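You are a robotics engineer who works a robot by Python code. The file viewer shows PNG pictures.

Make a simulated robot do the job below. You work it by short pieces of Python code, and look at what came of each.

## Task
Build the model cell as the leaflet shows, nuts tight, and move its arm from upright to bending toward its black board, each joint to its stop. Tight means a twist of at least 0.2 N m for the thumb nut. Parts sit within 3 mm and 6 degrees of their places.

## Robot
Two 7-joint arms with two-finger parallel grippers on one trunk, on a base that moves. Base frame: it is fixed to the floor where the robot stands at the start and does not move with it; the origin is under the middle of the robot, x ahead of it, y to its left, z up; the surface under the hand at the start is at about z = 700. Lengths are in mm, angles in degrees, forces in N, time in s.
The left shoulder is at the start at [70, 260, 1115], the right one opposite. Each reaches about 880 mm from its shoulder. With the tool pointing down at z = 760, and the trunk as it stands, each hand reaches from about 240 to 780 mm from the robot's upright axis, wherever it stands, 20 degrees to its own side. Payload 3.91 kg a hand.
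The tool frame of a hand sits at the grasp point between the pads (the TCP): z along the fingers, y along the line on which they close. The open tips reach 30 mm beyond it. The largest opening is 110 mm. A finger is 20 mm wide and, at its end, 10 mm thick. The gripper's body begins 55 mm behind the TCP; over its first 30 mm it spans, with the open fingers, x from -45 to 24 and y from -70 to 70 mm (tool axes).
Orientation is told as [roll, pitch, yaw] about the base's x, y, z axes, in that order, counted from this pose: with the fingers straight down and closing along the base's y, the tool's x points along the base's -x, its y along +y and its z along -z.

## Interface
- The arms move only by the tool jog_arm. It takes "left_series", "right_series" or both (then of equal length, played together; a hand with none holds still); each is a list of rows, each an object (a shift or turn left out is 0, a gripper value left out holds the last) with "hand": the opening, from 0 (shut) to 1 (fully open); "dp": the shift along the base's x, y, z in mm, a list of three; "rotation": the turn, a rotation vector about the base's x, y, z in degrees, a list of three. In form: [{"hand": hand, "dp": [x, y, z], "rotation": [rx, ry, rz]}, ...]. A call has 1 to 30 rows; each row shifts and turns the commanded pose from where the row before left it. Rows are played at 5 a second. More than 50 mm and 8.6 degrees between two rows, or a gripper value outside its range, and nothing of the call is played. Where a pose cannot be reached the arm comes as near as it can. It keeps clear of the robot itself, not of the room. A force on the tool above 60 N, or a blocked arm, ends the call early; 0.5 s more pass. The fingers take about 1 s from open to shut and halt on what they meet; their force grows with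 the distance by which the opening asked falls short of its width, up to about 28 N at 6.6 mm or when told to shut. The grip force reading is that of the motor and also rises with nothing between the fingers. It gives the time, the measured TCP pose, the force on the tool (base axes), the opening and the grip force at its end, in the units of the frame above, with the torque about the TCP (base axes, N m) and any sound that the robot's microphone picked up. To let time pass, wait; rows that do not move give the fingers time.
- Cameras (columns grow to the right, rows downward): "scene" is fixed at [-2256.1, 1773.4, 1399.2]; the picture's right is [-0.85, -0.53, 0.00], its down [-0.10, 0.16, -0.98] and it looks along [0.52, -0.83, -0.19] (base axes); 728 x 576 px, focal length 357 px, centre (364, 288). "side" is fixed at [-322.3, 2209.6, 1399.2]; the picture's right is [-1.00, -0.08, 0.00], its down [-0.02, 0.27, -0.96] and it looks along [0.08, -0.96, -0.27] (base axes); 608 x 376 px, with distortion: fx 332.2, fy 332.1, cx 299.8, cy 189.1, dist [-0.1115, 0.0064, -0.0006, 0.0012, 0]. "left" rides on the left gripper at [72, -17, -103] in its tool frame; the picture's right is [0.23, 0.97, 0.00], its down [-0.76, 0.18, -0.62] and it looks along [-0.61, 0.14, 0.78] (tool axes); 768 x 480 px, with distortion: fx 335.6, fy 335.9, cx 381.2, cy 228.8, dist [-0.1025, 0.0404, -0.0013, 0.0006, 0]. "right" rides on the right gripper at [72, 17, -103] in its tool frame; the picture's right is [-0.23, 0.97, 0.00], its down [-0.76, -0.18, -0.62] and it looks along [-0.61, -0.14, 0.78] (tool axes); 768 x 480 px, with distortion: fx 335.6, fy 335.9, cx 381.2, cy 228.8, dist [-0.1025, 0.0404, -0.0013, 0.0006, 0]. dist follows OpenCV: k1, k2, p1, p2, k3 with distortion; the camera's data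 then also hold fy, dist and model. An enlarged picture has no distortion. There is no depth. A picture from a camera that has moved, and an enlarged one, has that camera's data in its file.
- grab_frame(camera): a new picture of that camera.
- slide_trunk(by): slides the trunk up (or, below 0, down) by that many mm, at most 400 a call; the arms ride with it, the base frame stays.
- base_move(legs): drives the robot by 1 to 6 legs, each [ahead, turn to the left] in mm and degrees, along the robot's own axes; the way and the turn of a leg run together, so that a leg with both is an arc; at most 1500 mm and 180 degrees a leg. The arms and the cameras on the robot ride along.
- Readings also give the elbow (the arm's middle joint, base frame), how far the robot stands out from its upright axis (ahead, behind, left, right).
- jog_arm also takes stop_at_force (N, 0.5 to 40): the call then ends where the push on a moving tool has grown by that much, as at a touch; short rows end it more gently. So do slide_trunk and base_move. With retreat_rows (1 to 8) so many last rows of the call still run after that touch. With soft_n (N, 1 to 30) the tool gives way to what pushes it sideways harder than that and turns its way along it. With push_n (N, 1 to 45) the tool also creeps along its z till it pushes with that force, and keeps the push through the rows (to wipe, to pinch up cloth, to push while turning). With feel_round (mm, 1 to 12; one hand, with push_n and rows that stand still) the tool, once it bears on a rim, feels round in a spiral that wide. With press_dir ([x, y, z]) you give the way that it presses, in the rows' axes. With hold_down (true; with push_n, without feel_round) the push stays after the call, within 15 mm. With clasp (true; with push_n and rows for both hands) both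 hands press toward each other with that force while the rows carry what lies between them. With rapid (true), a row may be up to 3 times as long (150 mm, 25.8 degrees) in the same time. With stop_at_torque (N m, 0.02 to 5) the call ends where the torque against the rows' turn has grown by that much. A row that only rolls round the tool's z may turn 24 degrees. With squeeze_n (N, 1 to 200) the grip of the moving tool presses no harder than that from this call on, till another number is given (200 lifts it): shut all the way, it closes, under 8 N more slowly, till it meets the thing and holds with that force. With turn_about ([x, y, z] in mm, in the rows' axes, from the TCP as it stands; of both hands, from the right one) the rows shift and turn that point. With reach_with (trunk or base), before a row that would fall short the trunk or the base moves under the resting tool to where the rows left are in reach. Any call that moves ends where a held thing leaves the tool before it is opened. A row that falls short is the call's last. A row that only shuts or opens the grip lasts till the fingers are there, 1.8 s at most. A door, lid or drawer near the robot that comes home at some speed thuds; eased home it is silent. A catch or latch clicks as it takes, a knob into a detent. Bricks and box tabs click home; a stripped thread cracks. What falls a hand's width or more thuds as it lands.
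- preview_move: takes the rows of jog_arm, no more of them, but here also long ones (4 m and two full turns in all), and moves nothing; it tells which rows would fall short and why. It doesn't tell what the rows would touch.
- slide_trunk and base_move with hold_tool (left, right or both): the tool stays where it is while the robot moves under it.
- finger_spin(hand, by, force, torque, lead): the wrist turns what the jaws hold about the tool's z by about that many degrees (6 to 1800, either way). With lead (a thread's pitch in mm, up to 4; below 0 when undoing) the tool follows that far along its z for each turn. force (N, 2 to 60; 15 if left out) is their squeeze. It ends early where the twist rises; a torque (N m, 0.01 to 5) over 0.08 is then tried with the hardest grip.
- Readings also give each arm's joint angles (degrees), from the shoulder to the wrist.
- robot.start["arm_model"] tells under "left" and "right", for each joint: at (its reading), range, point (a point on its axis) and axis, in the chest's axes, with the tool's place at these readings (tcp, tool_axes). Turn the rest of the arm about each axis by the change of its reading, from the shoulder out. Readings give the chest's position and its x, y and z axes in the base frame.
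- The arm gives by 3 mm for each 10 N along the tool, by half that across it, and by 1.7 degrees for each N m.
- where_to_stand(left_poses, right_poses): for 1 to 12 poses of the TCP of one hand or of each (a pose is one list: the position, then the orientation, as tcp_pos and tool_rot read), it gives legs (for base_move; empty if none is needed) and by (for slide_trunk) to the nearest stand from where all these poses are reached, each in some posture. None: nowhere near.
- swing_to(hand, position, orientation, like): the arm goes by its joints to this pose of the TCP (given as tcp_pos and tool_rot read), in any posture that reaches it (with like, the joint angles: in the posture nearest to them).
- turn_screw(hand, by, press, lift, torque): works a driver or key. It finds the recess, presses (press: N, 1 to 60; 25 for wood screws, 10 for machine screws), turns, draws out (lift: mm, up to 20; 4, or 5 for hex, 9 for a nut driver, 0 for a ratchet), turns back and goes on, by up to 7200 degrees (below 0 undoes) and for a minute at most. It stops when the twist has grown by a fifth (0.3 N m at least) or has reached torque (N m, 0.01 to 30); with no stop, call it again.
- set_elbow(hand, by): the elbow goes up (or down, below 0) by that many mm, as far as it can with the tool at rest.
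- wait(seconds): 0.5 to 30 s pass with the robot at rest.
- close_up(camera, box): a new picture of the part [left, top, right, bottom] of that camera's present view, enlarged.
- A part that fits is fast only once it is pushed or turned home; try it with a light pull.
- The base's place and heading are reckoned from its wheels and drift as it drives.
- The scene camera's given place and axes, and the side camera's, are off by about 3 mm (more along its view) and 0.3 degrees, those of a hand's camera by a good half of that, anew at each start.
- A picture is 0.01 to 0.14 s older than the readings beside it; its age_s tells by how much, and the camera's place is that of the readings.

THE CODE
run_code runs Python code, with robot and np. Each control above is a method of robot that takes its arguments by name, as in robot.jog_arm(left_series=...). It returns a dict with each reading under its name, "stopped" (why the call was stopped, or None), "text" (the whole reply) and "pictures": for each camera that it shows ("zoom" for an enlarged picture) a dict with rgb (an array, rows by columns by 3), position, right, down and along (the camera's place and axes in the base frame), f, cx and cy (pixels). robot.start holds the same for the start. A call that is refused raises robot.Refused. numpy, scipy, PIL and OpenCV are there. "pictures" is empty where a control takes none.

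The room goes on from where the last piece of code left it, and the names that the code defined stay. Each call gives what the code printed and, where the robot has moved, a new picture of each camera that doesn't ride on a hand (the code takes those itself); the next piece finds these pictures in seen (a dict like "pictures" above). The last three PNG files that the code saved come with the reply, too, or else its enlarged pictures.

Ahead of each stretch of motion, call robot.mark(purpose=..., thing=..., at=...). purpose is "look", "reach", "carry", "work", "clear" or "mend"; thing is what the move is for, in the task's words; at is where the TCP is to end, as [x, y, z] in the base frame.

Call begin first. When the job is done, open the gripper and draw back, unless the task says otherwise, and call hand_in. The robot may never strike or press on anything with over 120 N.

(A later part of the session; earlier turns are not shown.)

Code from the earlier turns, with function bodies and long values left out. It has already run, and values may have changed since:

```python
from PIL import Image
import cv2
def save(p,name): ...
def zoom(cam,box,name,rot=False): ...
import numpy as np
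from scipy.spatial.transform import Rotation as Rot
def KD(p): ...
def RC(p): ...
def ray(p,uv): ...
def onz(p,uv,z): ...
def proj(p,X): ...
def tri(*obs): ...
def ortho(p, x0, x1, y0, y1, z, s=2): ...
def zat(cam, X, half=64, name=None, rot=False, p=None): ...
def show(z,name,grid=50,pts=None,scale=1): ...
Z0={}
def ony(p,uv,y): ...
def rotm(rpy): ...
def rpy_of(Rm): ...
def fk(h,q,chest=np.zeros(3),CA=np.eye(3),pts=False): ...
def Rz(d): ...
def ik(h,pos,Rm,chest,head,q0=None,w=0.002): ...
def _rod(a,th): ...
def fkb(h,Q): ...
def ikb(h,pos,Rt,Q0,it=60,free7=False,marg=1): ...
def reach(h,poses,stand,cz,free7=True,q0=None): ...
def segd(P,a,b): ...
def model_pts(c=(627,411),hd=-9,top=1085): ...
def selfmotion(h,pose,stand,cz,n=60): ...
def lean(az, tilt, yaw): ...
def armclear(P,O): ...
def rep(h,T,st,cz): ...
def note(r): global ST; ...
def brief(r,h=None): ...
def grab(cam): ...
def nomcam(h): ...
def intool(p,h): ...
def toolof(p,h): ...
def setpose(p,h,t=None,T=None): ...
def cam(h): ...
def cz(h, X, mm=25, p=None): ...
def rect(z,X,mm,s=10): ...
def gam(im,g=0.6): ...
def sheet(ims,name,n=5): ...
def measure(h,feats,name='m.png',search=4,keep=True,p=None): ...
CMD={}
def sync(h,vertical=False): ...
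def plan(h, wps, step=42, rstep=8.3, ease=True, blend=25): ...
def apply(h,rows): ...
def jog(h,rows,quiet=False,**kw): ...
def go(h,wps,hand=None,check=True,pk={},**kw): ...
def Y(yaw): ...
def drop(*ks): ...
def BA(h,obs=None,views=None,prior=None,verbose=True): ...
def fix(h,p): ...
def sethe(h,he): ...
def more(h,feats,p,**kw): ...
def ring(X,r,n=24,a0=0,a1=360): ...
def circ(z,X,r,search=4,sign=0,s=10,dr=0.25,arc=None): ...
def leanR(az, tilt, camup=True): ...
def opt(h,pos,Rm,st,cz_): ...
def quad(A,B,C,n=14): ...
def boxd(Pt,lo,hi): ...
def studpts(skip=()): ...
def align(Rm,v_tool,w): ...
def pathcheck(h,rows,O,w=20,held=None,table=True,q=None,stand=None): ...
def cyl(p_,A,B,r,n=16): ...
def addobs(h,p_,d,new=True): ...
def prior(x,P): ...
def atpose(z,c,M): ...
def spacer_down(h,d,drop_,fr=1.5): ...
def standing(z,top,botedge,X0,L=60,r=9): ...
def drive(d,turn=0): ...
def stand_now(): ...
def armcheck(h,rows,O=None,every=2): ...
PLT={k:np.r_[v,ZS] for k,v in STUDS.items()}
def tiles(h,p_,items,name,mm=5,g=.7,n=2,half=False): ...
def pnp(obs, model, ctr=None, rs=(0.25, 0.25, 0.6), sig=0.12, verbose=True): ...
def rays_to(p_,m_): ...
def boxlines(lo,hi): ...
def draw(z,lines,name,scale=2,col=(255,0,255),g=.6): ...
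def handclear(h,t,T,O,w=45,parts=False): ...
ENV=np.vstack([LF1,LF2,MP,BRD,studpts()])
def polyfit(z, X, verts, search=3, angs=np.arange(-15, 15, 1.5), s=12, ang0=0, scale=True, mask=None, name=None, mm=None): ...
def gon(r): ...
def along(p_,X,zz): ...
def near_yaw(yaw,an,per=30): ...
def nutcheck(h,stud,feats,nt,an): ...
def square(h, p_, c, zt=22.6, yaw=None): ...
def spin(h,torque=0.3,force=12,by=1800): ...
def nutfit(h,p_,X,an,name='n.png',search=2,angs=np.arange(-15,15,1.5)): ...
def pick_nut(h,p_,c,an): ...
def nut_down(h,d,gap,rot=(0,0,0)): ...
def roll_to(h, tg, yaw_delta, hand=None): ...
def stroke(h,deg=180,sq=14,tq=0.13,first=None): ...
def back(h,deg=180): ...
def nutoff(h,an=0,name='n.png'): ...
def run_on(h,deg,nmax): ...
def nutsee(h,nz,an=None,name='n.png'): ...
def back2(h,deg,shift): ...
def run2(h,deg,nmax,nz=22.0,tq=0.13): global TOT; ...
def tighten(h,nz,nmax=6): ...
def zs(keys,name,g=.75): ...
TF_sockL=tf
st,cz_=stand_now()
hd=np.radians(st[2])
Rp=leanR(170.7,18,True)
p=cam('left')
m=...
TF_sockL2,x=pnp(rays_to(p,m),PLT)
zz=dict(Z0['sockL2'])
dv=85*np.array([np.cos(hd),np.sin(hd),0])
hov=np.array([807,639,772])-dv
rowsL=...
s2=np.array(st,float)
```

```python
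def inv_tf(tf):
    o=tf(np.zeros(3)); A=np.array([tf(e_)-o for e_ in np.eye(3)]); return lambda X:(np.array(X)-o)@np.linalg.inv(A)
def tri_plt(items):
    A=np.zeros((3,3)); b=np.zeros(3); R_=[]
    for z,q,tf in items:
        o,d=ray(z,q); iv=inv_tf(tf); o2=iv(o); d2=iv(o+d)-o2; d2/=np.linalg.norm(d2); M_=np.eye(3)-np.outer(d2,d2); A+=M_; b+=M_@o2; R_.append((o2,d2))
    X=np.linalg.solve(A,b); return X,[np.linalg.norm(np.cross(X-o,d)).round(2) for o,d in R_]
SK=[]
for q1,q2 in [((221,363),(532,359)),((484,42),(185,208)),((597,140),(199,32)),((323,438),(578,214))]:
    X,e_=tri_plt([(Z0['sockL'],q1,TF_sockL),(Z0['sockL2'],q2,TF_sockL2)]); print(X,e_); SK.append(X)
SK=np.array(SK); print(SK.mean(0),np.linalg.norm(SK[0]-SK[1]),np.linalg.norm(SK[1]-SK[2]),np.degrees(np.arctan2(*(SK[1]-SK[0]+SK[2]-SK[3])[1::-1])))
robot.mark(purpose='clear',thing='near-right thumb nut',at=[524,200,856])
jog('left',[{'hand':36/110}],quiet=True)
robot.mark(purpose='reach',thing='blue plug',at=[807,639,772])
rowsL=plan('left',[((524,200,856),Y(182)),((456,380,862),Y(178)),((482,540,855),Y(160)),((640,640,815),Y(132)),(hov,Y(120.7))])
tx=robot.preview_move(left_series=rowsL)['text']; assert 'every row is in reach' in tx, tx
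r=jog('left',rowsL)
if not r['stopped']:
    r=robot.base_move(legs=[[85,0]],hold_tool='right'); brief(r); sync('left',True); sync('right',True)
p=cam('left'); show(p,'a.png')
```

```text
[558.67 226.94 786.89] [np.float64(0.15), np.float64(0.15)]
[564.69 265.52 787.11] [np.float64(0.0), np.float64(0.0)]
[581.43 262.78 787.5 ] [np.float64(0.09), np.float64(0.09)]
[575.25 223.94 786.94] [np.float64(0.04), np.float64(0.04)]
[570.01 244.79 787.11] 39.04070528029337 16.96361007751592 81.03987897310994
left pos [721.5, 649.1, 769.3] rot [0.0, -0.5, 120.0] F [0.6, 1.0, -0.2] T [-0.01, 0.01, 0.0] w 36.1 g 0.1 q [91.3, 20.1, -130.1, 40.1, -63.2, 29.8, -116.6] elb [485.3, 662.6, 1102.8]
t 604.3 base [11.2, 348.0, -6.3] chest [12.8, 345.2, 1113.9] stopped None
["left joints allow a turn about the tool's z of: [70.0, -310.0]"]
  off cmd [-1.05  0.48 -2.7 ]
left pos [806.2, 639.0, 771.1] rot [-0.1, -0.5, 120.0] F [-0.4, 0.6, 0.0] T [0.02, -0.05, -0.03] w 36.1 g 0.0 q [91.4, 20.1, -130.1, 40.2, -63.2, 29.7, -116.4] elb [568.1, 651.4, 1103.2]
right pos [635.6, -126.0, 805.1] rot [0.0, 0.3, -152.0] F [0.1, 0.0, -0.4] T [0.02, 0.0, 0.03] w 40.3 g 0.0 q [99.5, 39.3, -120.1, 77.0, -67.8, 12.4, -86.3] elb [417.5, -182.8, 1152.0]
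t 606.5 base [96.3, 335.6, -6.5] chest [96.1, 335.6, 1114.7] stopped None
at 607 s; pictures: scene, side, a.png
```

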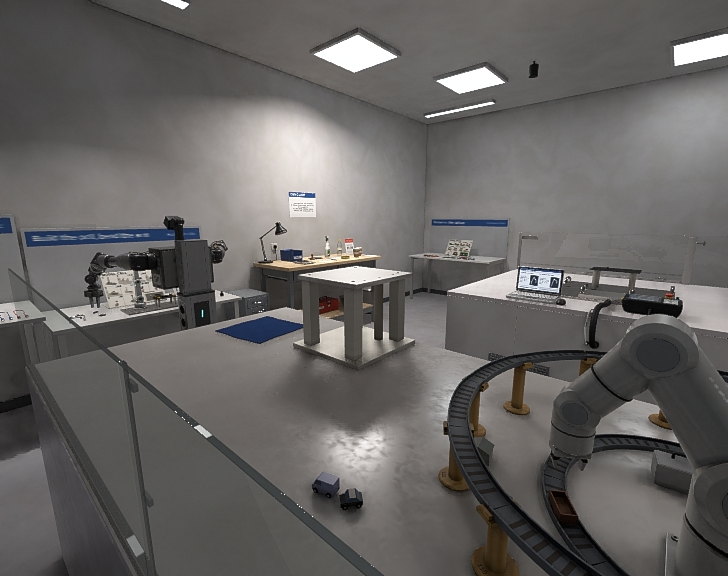

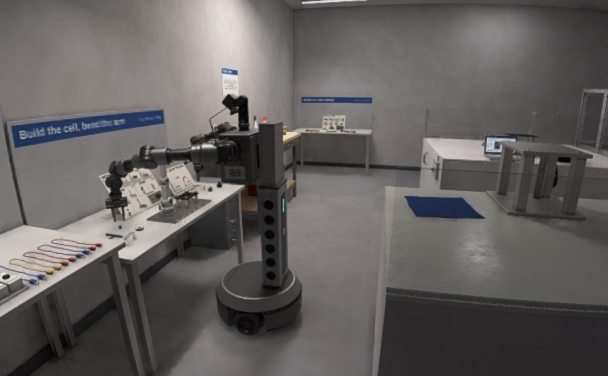

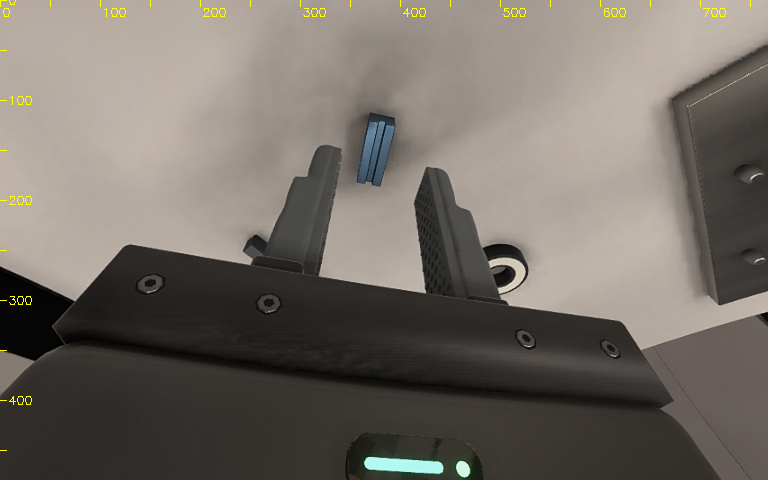

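```python
pPL=p
z=cz('left',np.array([807,639,706]),20,p); Z0['plug_h']=z; zz=dict(z); zz['rgb']=gam(z['rgb'],.8); show(zz,'a.png')
Z0['ring_a']=cz('left',np.array([681,645,705]),22,p); zz=dict(Z0['ring_a']); zz['rgb']=gam(zz['rgb'],.7); show(zz,'b.png')
z=robot.close_up(camera='left',box=[600,140,768,290])['pictures']['zoom']; Z0['lpegs_a']=setpose(z,'left',*p['tool']); show(Z0['lpegs_a'],'c.png')
for q1,q2 in [((316,412),(0,0))]: pass
print(tri_plt([(Z0['sockL'],(560,133),TF_sockL),(Z0['sockL2'],(222,56),TF_sockL2)]))
print(tri_plt([(Z0['sockL'],(314,413),TF_sockL),(Z0['sockL2'],(562,218),TF_sockL2)]))
```

```text
(array([579.39, 261.92, 784.07]), [np.float64(0.08), np.float64(0.08)])
(array([573.79, 225.7 , 784.32]), [np.float64(0.16), np.float64(0.16)])
at 607 s; pictures: a.png, b.png, c.png
```

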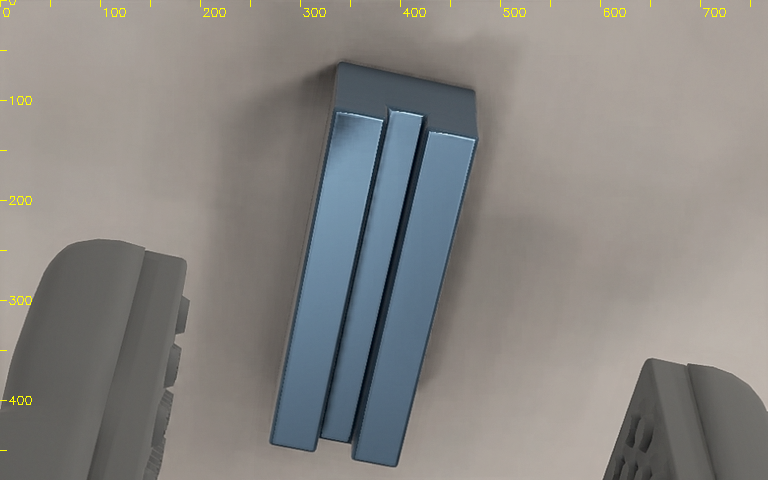

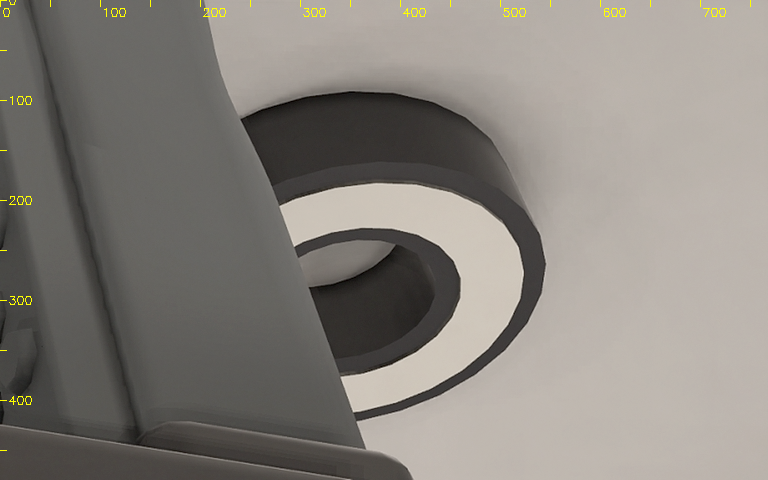

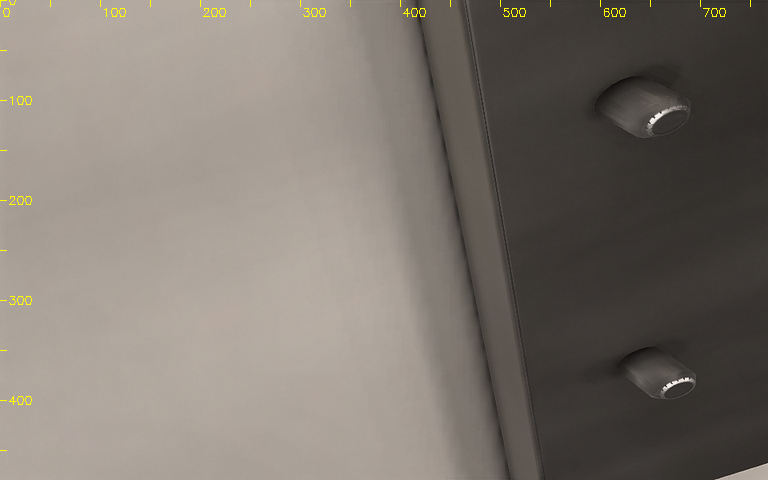

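```python
z=Z0['plug_h']
B=np.array([onz(z,q,698.6) for q in [(338,61),(476,89)]]); print(B,np.linalg.norm(B[0]-B[1]))
for hh in (10,11,12,13,14):
    Tt=np.array([onz(z,q,698.6+hh) for q in [(333,111),(478,137),(398,467),(270,444)]]); print(hh,Tt[:2,:2].ravel(),np.linalg.norm(Tt[0]-Tt[1]).round(2),np.linalg.norm(Tt[2]-Tt[1]).round(2),Tt.mean(0),np.degrees(np.arctan2(*(Tt[2]-Tt[1]+Tt[3]-Tt[0])[1::-1])).round(2))
print(onz(Z0['lpegs_a'],(668,122),720),onz(Z0['lpegs_a'],(679,389),720))
print(p['tool'][0],rpy_of(p['tool'][1]),CMD['left'][0])
```

```text
[[820.85 630.85 698.6 ]
 [809.33 623.72 698.6 ]] 13.547910777332339
10 [820.25 631.71 808.85 624.32] 13.59 36.46 [805.09 643.5  708.6 ] 121.41
11 [820.48 631.4  809.15 624.06] 13.51 36.23 [805.41 643.12 709.6 ] 121.41
12 [820.72 631.09 809.45 623.79] 13.42 36.01 [805.74 642.74 710.6 ] 121.41
13 [820.95 630.78 809.75 623.53] 13.34 35.79 [806.06 642.35 711.6 ] 121.41
14 [821.18 630.47 810.05 623.26] 13.26 35.56 [806.39 641.97 712.6 ] 121.41
[650.6  504.91 720.  ] [571.   517.16 720.  ]
[807.3  637.09 771.19] [ -0.22  -0.44 120.08] [806.2 639.  771.1]
at 607 s; pictures: none, as the robot has not moved
```

```python
def boxv(a,b): return np.array([[a/2,b/2],[-a/2,b/2],[-a/2,-b/2],[a/2,-b/2]])
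def rectfit(h,p_,X,an,a,b,search=2,angs=np.arange(-4,4.1,1),name='n.png',mask=None,scale=True,s=12):
    z=cz(h,X,np.hypot(a,b)/2+4,p_); c,an,k,im=polyfit(z,X,boxv(a,b),search=search,s=s,ang0=an,angs=angs,name=name,mask=mask,scale=scale)
    o=np.array(p_['position']); c=o+(c-o)/k; return c,an
def setcmd(h,p_):
    t,T=p_['tool']; CMD[h]=[t.copy(),Rot.from_matrix([T,rotm(ST[h+'_tool_rot'])]).mean().as_matrix()]
robot.mark(purpose='reach',thing='blue plug',at=[805.7,642.7,734])
setcmd('left',pPL)
r=go('left',[((805.7,642.7,734.3),Y(121.4))],pk={'step':16})
p=cam('left'); t,T=p['tool']
c,an=rectfit('left',p,np.array([805.7,642.7,710.6]),121.4,36,13.4,search=3); print(c,an,'in tool',T.T@(c-t),an-rpy_of(T)[2])
```

```text
left pos [804.3, 643.5, 734.3] rot [-0.3, -0.1, 121.4] F [-0.1, 0.0, -0.9] T [-0.02, 0.02, 0.04] w 36.1 g 0.1 q [87.0, 19.5, -130.5, 36.5, -59.8, 30.0, -115.6] elb [568.5, 646.2, 1076.8]
t 608.0 base [96.0, 335.6, -6.5] chest [95.6, 335.7, 1114.7] stopped None
["left joints allow a turn about the tool's z of: [70.0, -300.0]"]
  off cmd [-1.4  0.8  0. ]
[805.48 643.66 710.5 ] 121.01685684437456 in tool [ 0.46 -0.84 23.18] -0.35943098204859325
at 608 s; pictures: scene, side, n.png
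```

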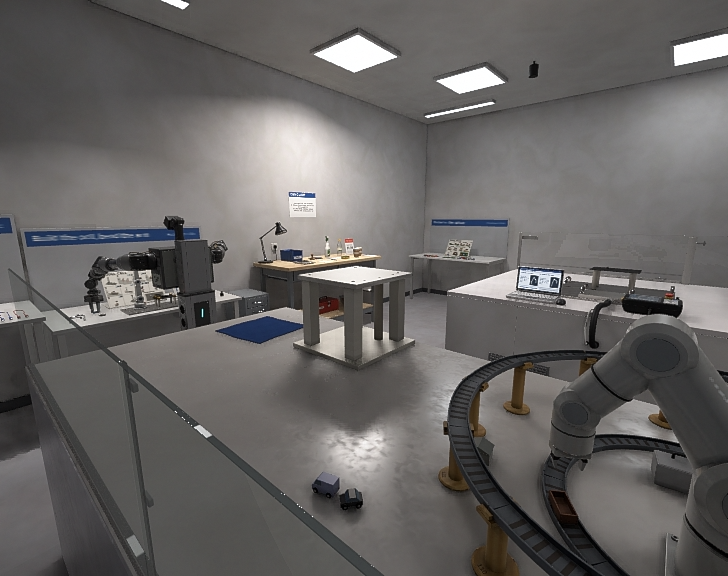

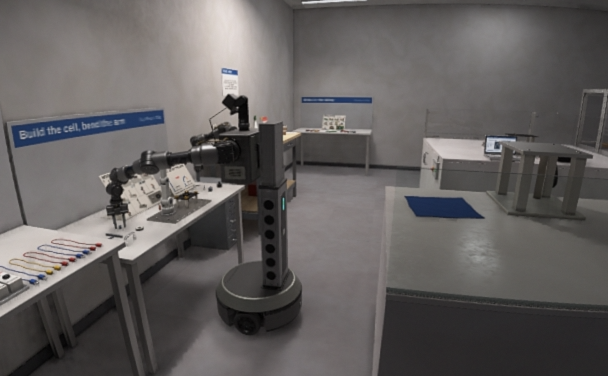

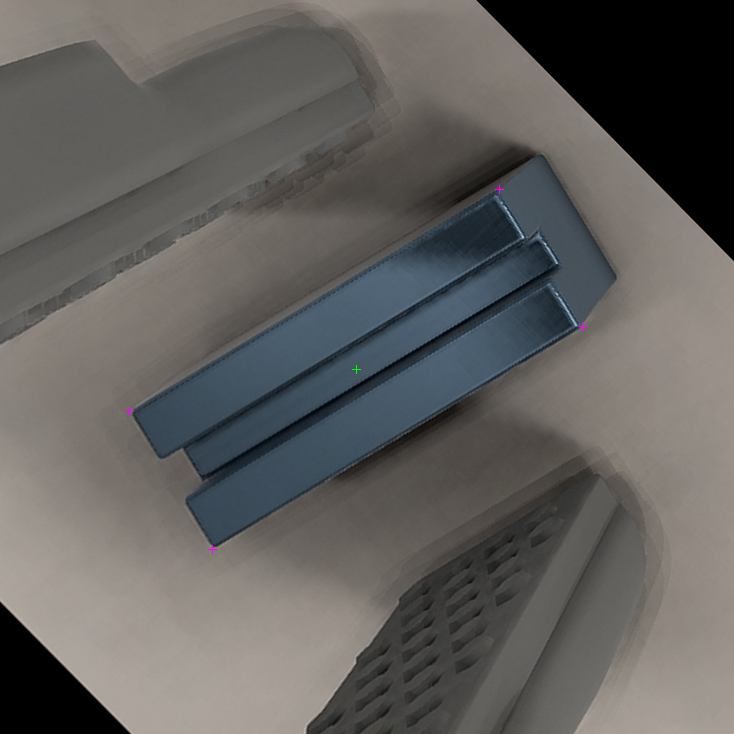

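```python
r=jog('left',[{'hand':0}],squeeze_n=10)
r=jog('left',[{'hand':0}],squeeze_n=200)
p=cam('left'); t,T=p['tool']
c,an=rectfit('left',p,c,an,36,13.4,search=2); plug_t=T.T@(c-t); plug_a=an-rpy_of(T)[2]; print(c,an,'in tool',plug_t,plug_a)
```

```text
left pos [804.8, 644.0, 734.4] rot [-0.2, -0.1, 121.4] F [1.2, -0.7, 0.8] T [0.02, 0.01, -0.01] w 13.3 g 8.2 q [87.0, 19.2, -130.9, 36.0, -59.8, 30.6, -115.8] elb [567.7, 646.4, 1075.1]
t 610.2 base [96.0, 335.6, -6.5] chest [95.6, 335.6, 1114.7] stopped None
["left joints allow a turn about the tool's z of: [70.0, -300.0]"]
  off cmd [-0.9  1.3  0.1]
left pos [804.7, 643.8, 734.4] rot [-0.2, -0.2, 121.4] F [-0.7, -0.3, 0.6] T [0.02, 0.0, 0.0] w 12.9 g 24.5 q [87.0, 19.2, -130.9, 36.0, -59.8, 30.5, -115.7] elb [570.7, 645.4, 1075.5]
t 610.9 base [96.0, 335.6, -6.5] chest [95.6, 335.6, 1114.7] stopped None
["left joints allow a turn about the tool's z of: [70.0, -300.0]"]
  off cmd [-1.   1.1  0.1]
[804.47 644.5  710.75] 121.13499475440665 in tool [-0.42  0.32 24.47] -0.33022090733295784
at 611 s; pictures: scene, side, n.png
```

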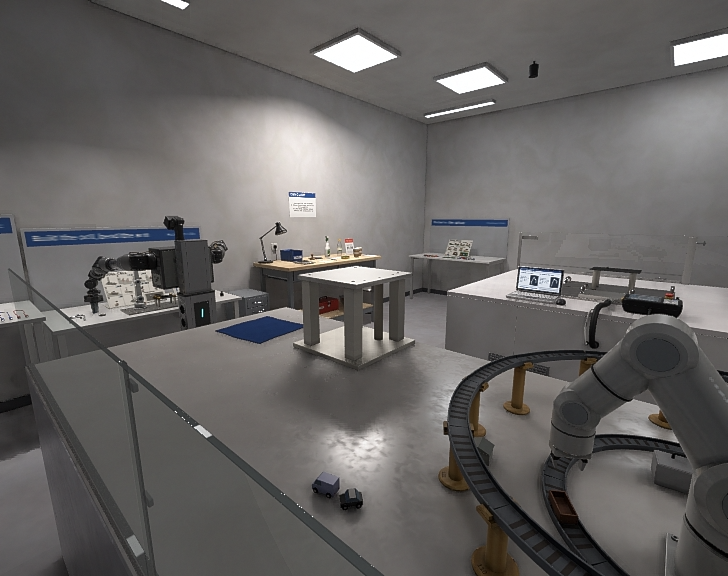

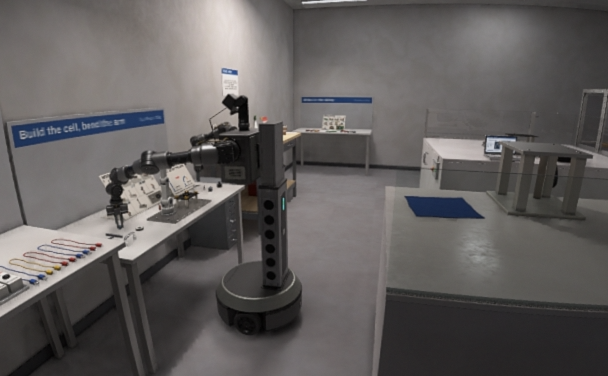

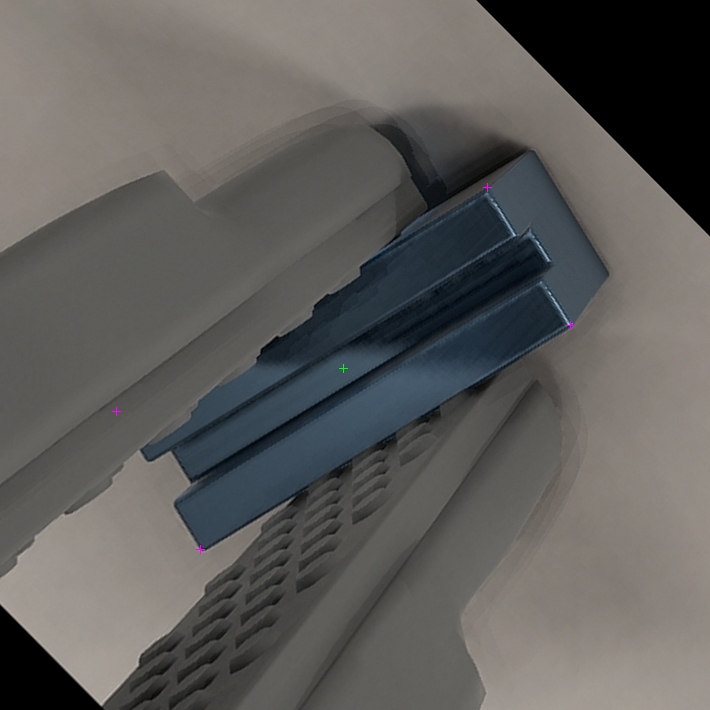

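```python
plug_t=np.array([-0.05,0.23,23.8])
robot.mark(purpose='carry',thing='blue plug to the socket',at=[571,247,833])
fix('left',p)
r=go('left',[((802,644,765),None),((780,645,795),Y(121))],quiet=True)
r=robot.base_move(legs=[[-85,0]],hold_tool='right'); brief(r); sync('left',True); sync('right',True)
rowsL=plan('left',[((620,640,825),Y(116)),((482,540,860),Y(104)),((462,380,864),Y(94)),((540,265,860),Y(84)),((571,247,834),Y(81))])
print(len(rowsL)); pathcheck('left',rowsL,ENV,w=14); armcheck('left',rowsL); tx=robot.preview_move(left_series=rowsL)['text']; print(tx[:300])
```

```text
left pos [691.5, 653.8, 794.5] rot [0.1, 0.0, 120.9] F [0.4, 0.5, -0.6] T [0.01, -0.05, 0.0] w 12.9 g 24.9 q [96.1, 28.3, -124.1, 56.6, -66.0, 21.3, -111.3] elb [467.9, 712.2, 1130.1]
right pos [633.5, -126.6, 806.6] rot [-0.1, 0.2, -152.0] F [0.3, -0.1, 0.6] T [-0.02, -0.01, 0.0] w 40.3 g 0.0 q [94.5, 21.3, -129.7, 39.0, -67.0, 31.7, -101.7] elb [397.2, -79.3, 1120.5]
t 614.4 base [10.0, 348.6, -6.5] chest [10.2, 344.9, 1113.8] stopped None
16
clearance along path [155, 133, 111, 80, 59, 56, 68, 73, 71, 70, 69, 58, 47, 46, 41, 30]
arm clearance ['150..173', '133..141', '104..104', '92..93', '70..70', '67..67', '59..65', '48..63', '46..62']
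every row is in reach
at 614 s; pictures: scene, side
```

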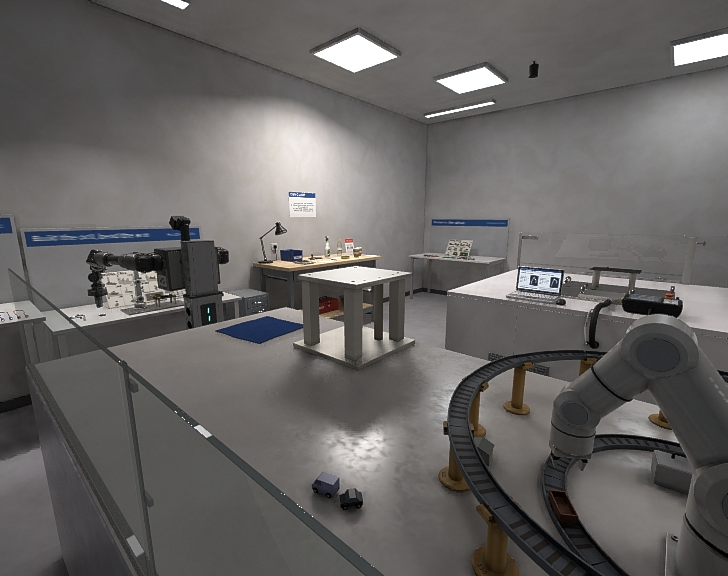

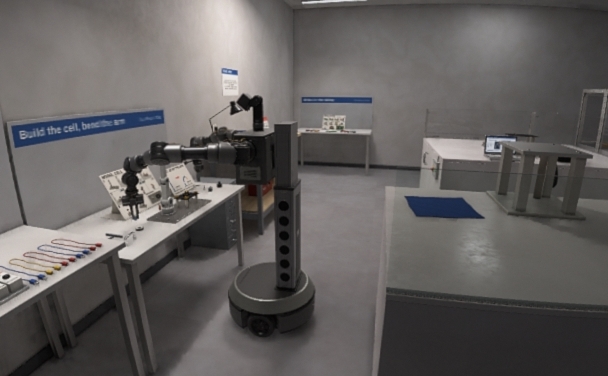

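```python
p=cam('left'); Z0['ring_b']=cz('left',np.array([681,645,705]),24,p); Z0['Lh_b']=cz('left',np.array([645,810,715]),50,p)
r=jog('left',rowsL)
p=cam('left'); t,T=p['tool']; show(p,'a.png')
off=np.array([1,2.5,0])
m=measure('left',{k:(PLT[k]+off,2.0,0,.35) for k in ('FL','NL','FR','NR')},p=p,search=3.5,keep=False)
z=cz('left',np.array([571,247,792]),24,p); zz=dict(z); zz['rgb']=gam(z['rgb'],.6); show(zz,'c.png'); zS=z
```

```text
left pos [571.2, 246.2, 835.0] rot [0.1, 0.3, 81.2] F [0.1, 0.5, -0.3] T [0.04, 0.01, 0.02] w 12.9 g 24.9 q [101.7, -12.2, -119.6, 63.9, -65.0, 24.2, -103.8] elb [449.1, 449.4, 1172.4]
t 618.1 base [10.1, 348.6, -6.5] chest [9.5, 344.0, 1112.7] stopped None
["left joints allow a turn about the tool's z of: [90.0, -280.0]"]
  off cmd [ 0.2 -0.8  1. ]
FL [614.84 298.78 787.3 ] r 1.99
NL [546.83 306.4  787.3 ] r 3.18
FR [596.88 183.96 787.3 ] r 1.99
NR [527.45 194.84 787.3 ] r 1.99
at 618 s; pictures: scene, side, a.png, m.png, c.png
```

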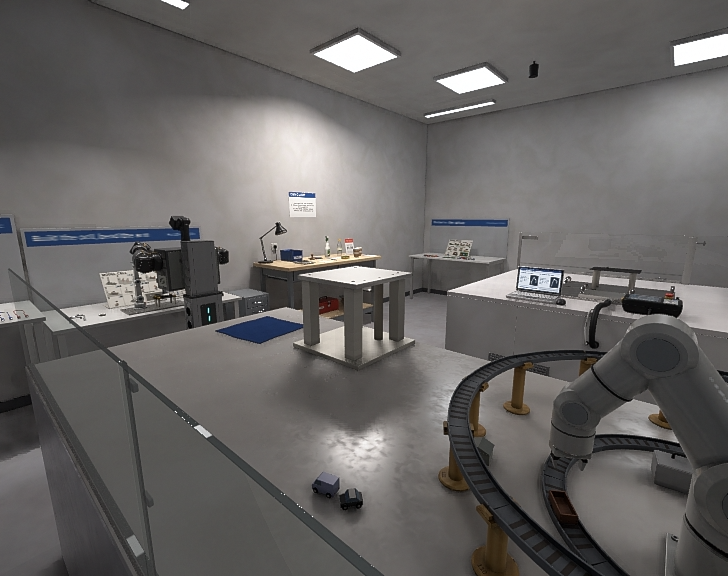

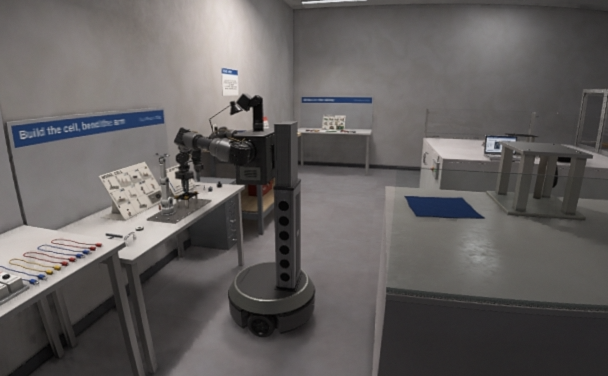

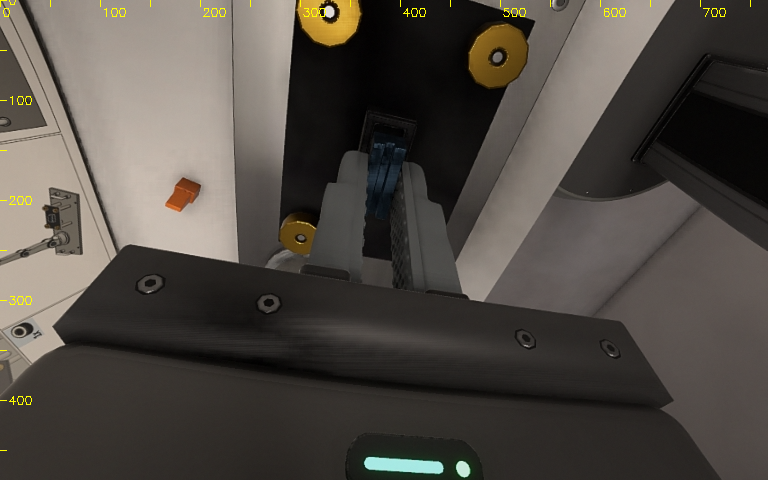

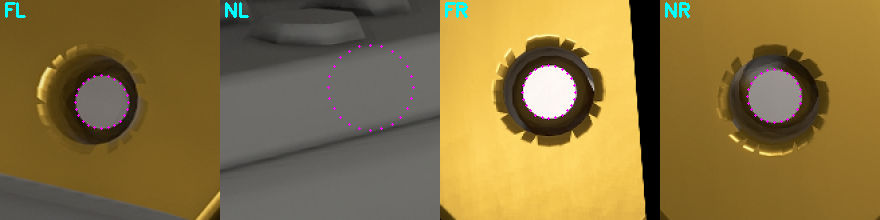

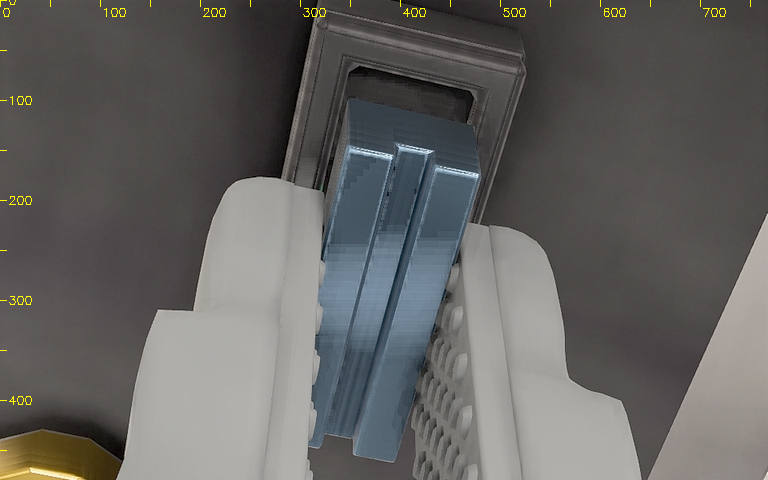

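```python
del m['NL']; tf,x=pnp(rays_to(p,m),PLT)
SKw=tf(SK); S=SKw.mean(0); sa=np.degrees(np.arctan2(*(SKw[1]-SKw[0]+SKw[2]-SKw[3])[1::-1]))
c=t+T@plug_t; pa=rpy_of(T)[2]+plug_a
print('socket',S,sa,'plug top',c,pa,'delta',S[:2]-c[:2],'gap',c[2]-12-S[2],'tool',rpy_of(T))
V=np.c_[boxv(36,13.4),np.zeros(4)]@Rz(pa).T
zz=dict(zS); zz['rgb']=gam(zS['rgb'],.6); show(zz,'c.png',pts=np.r_[SKw,c+V,c+V-[0,0,12]],scale=1.6)
Z0['or1b']=cz('left',np.array([721,318,712]),20,p)
```

```text
shift [1.97 2.44 0.49] turn [ 0.01 -0.    0.4 ] res {'FL': np.float64(0.02), 'FR': np.float64(0.02), 'NR': np.float64(0.02)}
socket [571.84 247.18 787.61] 81.43537783775963 plug top [572.79 245.05 812.26] 80.89916223615967 delta [-0.96  2.13] gap 12.648449204453755 tool [ 0.05  0.36 81.23]
at 618 s; pictures: c.png
```

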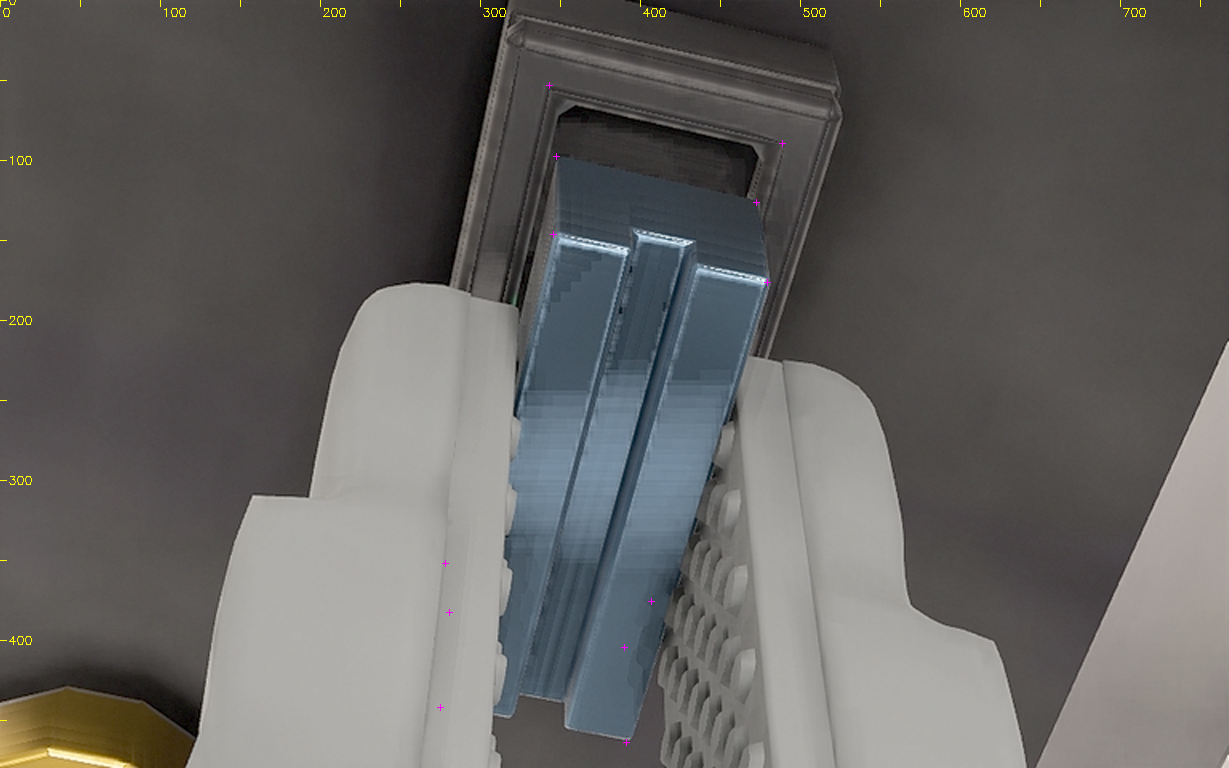

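```python
robot.mark(purpose='carry',thing='blue plug into the socket',at=[570.3,248.3,819])
z0=ST['left_tcp_pos'][2]
rows=[{'dp':[-0.96,2.13,-3],'rotation':[0,-0.3,0.5]},{'dp':[0,0,-7]}]+[{'dp':[0,0,-1.5]}]*7
r=jog('left',rows,stop_at_force=3); print('went',z0-r['left_tcp_pos'][2])
def plugsee():
    p=cam('left'); t,T=p['tool']
    m=measure('left',{k:(PLT[k]+[2,2.5,0],2.0,0,.35) for k in ('FL','FR','NR') if 8<proj(p,PLT[k]+[2,2.5,0])[1]},p=p,search=3,keep=False)
    tf,x=pnp(rays_to(p,m),PLT); SKw=tf(SK); S=SKw.mean(0); c=t+T@plug_t; pa=rpy_of(T)[2]+plug_a
    V=np.c_[boxv(36,13.4),np.zeros(4)]@Rz(pa).T; print('delta',S[:2]-c[:2],'depth in',S[2]-(c[2]-12))
    z=cz('left',c-[0,0,6],26,p); z['rgb']=gam(z['rgb'],.6); show(z,'c.png',pts=np.r_[SKw,c+V,c+V-[0,0,12]],scale=1.6); return p,z
p,z=plugsee()
```

```text
left pos [569.6, 248.6, 817.7] rot [-0.2, 0.0, 81.7] F [0.3, 0.6, 1.1] T [-0.04, 0.03, 0.0] w 12.9 g 25.1 q [100.0, -12.0, -120.2, 64.4, -64.2, 22.1, -102.9] elb [454.6, 446.5, 1159.3]
t 620.4 base [10.1, 348.6, -6.5] chest [9.4, 343.7, 1112.6] stopped stopped in row 8 (left hand): the force on the tool changed by as much as was asked; the commanded pose now lies on the row's line, as far along as the tool got
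["left joints allow a turn about the tool's z of: [90.0, -280.0]", "stopped in row 8 (left hand): the force on the tool changed by as much as was asked; the commanded pose now lies on the row's line, as far along as the tool got"]
  off cmd [-0.44 -0.53  4.2 ]
went 17.299999999999955
FL [614.03 298.1  787.3 ] r 1.97
NR [527.14 194.68 787.3 ] r 1.98
shift [ 1.22  2.38 -0.31] turn [ 0.02 -0.02  0.41] res {'FL': np.float64(0.01), 'NR': np.float64(0.01)}
delta [ 0.33 -0.74] depth in 4.134794524560675
at 620 s; pictures: scene, side, m.png, c.png
```

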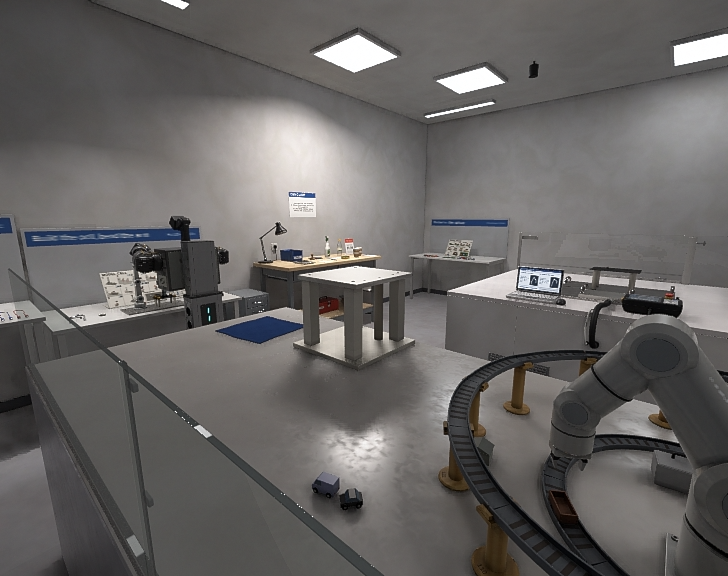

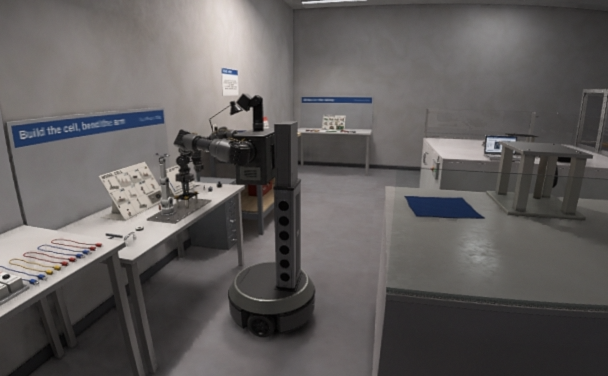

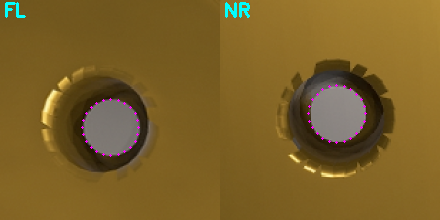

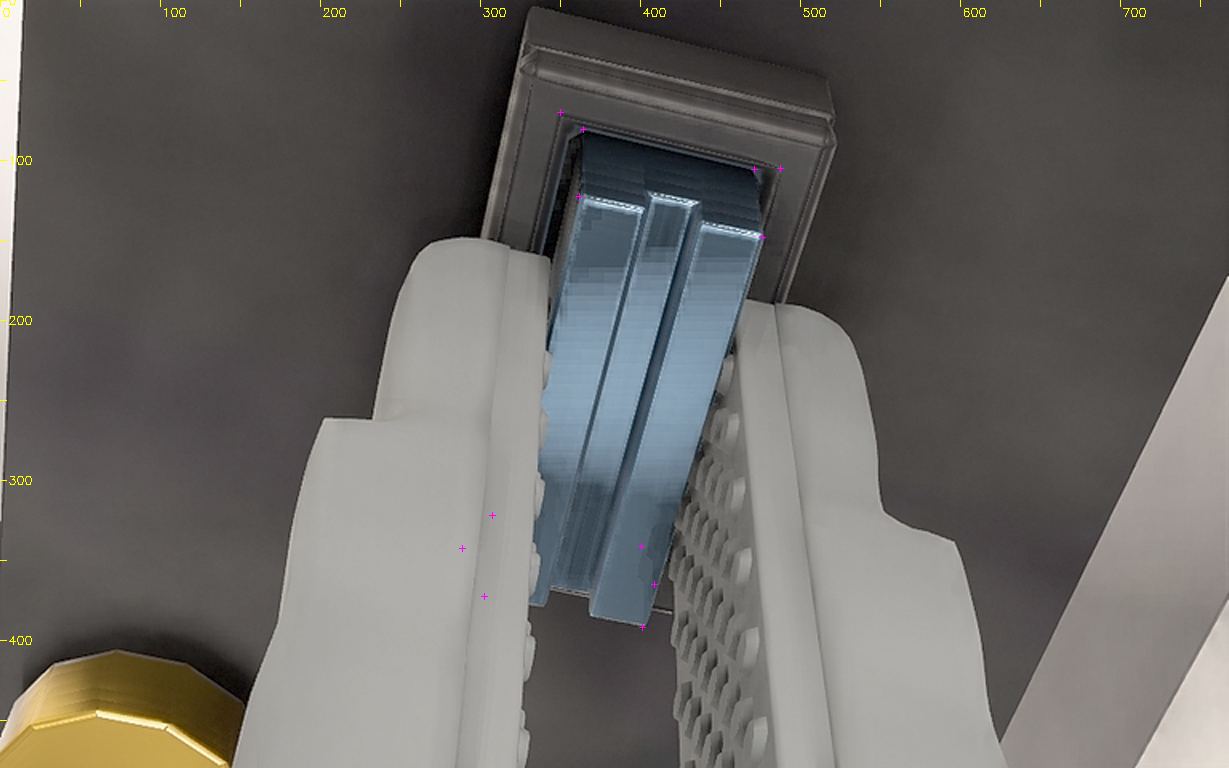

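```python
robot.mark(purpose='work',thing='blue plug: press home',at=[569.6,248.6,815])
def sounds(r): return [l for l in r['text'].split('\n') if any(w in l.lower() for w in ('sound','click','thud','crack','heard','snap'))]
z0=ST['left_tcp_pos'][2]
r=jog('left',[{}]*6,push_n=20); print(r['text']); print('went',z0-r['left_tcp_pos'][2])
p,z=plugsee()
```

```text
left pos [569.6, 248.6, 817.7] rot [-0.2, 0.0, 81.7] F [0.3, 1.7, 19.4] T [0.1, 0.22, -0.05] w 12.9 g 25.4 q [99.8, -12.2, -120.5, 63.6, -64.2, 22.5, -103.3] elb [456.5, 451.0, 1160.8]
t 621.7 base [10.1, 348.6, -6.5] chest [7.9, 344.3, 1113.4] stopped None
["left joints allow a turn about the tool's z of: [90.0, -290.0]"]
  off cmd [0. 0. 0.]
time: 621.7
left_tcp_pos: [569.6, 248.6, 817.7]
left_tool_rot: [-0.2, 0.0, 81.7]
left_force: [0.3, 1.7, 19.4]
left_mean force: [-0.22, 1.36, 15.36]
left_ft_torque: [0.1, 0.22, -0.05]
left_grip_width: 12.9
left_grasp_force: 25.4
left_joint angles: [99.8, -12.2, -120.5, 63.6, -64.2, 22.5, -103.3]
left_elbow: [456.5, 451.0, 1160.8]
right_tcp_pos: [633.9, -125.5, 806.7]
right_tool_rot: [0.0, 0.3, -152.0]
right_force: [0.2, 0.1, 0.0]
right_mean force: [-0.2, 0.09, -0.05]
right_ft_torque: [0.0, 0.0, 0.0]
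right_grip_width: 40.3
right_grasp_force: 0.1
right_joint angles: [94.6, 21.3, -129.7, 39.1, -67.1, 31.6, -101.7]
right_elbow: [396.3, -76.6, 1121.5]
left joints allow a turn about the tool's z of: [90.0, -290.0]
trunk travel left (down, up): [-623.0, 317.0]
robot x, y, heading: [10.1, 348.6, -6.5]
stands out: [767.0, 284.0, 328.0, 457.0]
chest position: [7.9, 344.3, 1113.4]
chest axes: [[0.9936, -0.1133, 0.0018], [0.1133, 0.9936, -0.0001], [-0.0018, 0.0003, 1.0]]
went 0.0
FL [614.07 298.1  787.3 ] r 1.97
NR [527.18 194.67 787.3 ] r 1.97
shift [ 1.26  2.37 -0.3 ] turn [ 0.02 -0.02  0.41] res {'FL': np.float64(0.01), 'NR': np.float64(0.01)}
delta [ 0.32 -0.74] depth in 4.203287456579233
at 622 s; pictures: scene, side, m.png, c.png
```

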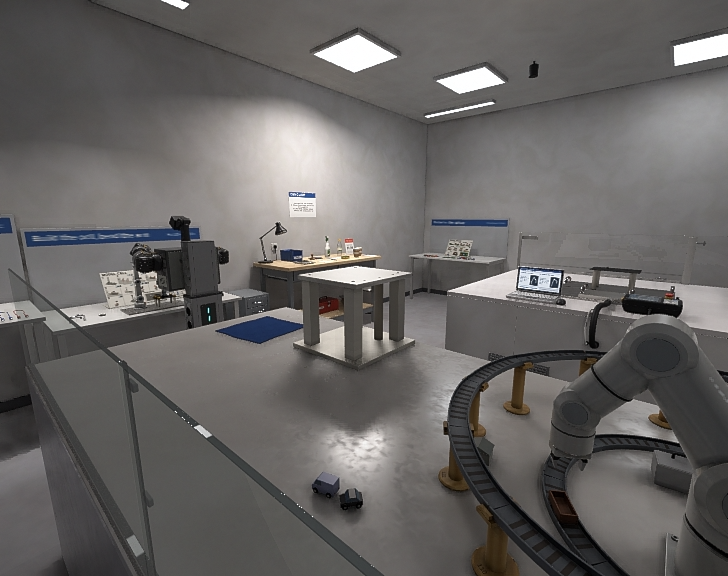

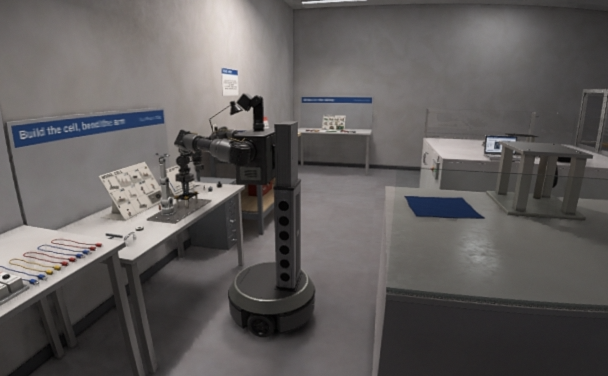

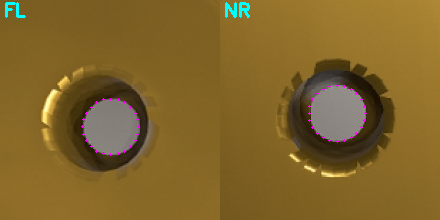

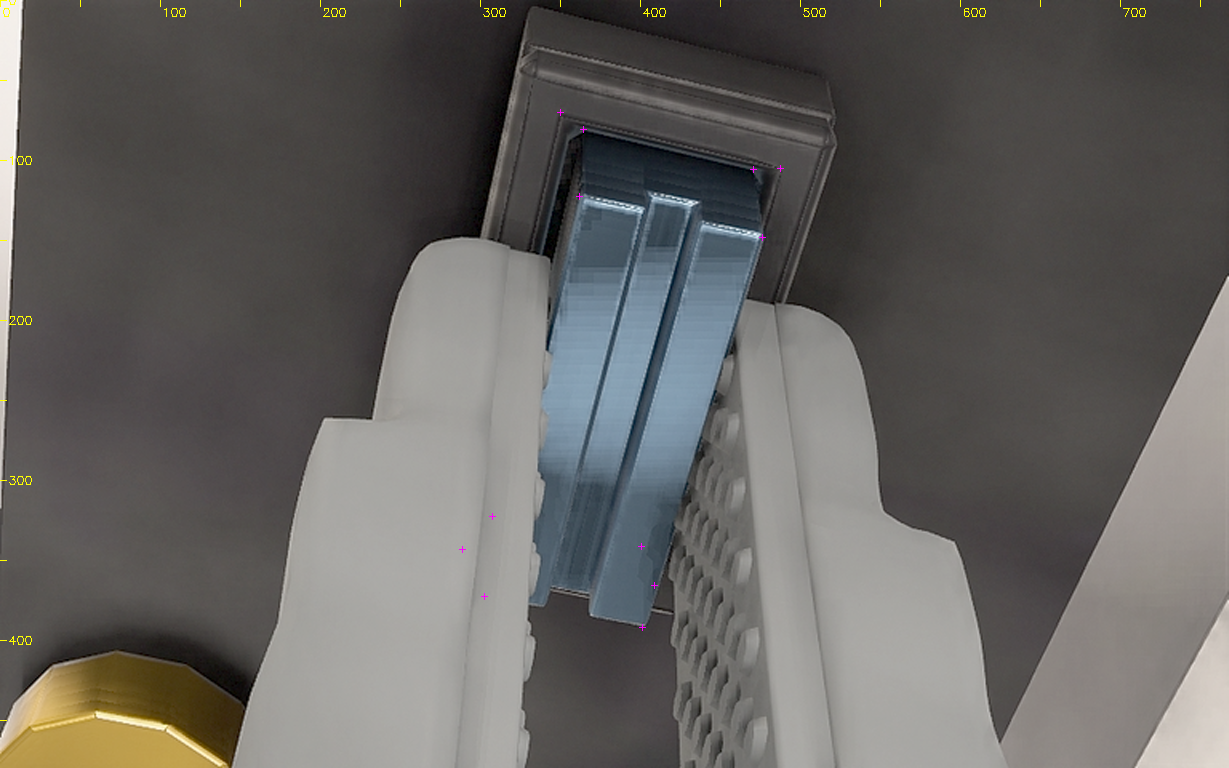

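```python
p=cam('left'); show(p,'a.png')
z=zoom('left',[0,170,128,290],'b.png',rot=True)
im=np.asarray(Z0['R3_leaf']['rgb']).astype(np.uint8); Image.fromarray(im[::-1,::-1]).save('c.png')
```

```text
at 622 s; pictures: a.png, b.png, c.png
```

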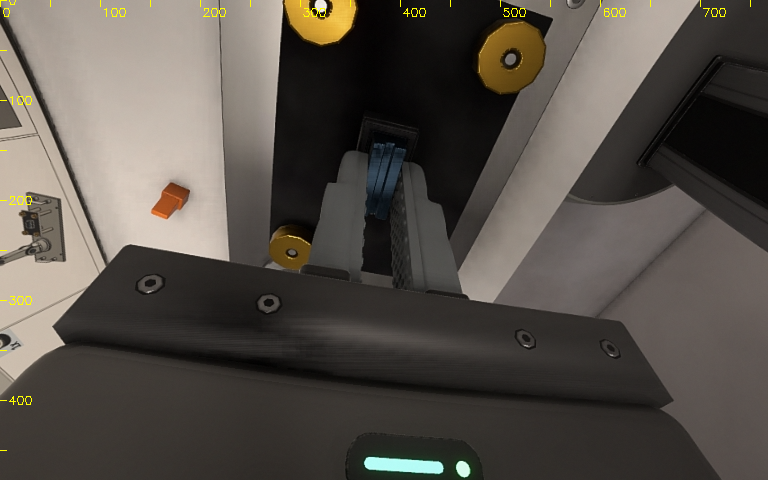

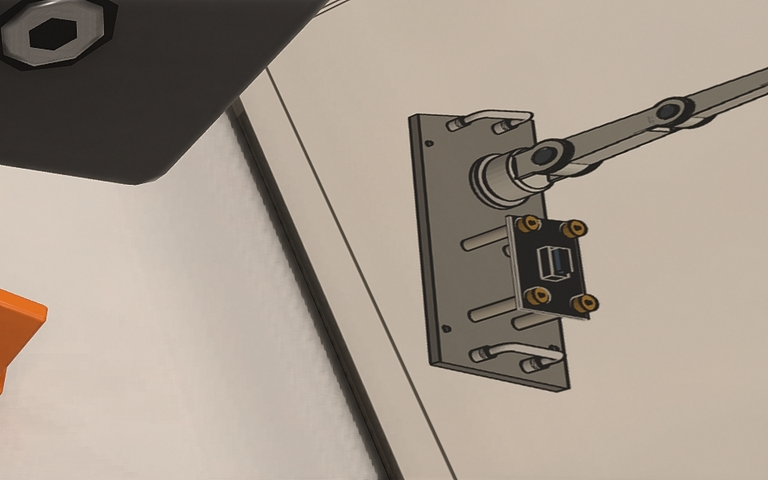

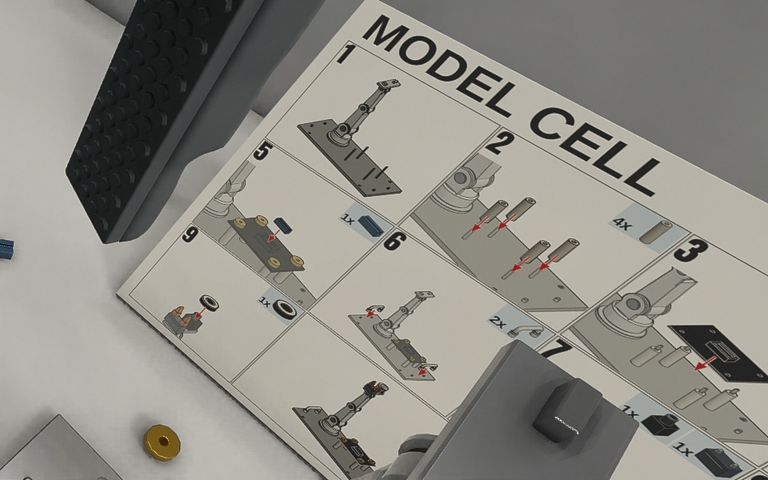

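```python
z=robot.close_up(camera='left',box=[14,204,58,244])['pictures']['zoom']
im=np.asarray(z['rgb']).astype(np.uint8); im=gam(im,.7); im=np.rot90(im,-1); Image.fromarray(cv2.resize(im,None,fx=1.5,fy=1.5,interpolation=cv2.INTER_CUBIC)).save('b.png'); print(im.shape)
```

```text
(768, 480, 3)
at 622 s; pictures: b.png
```

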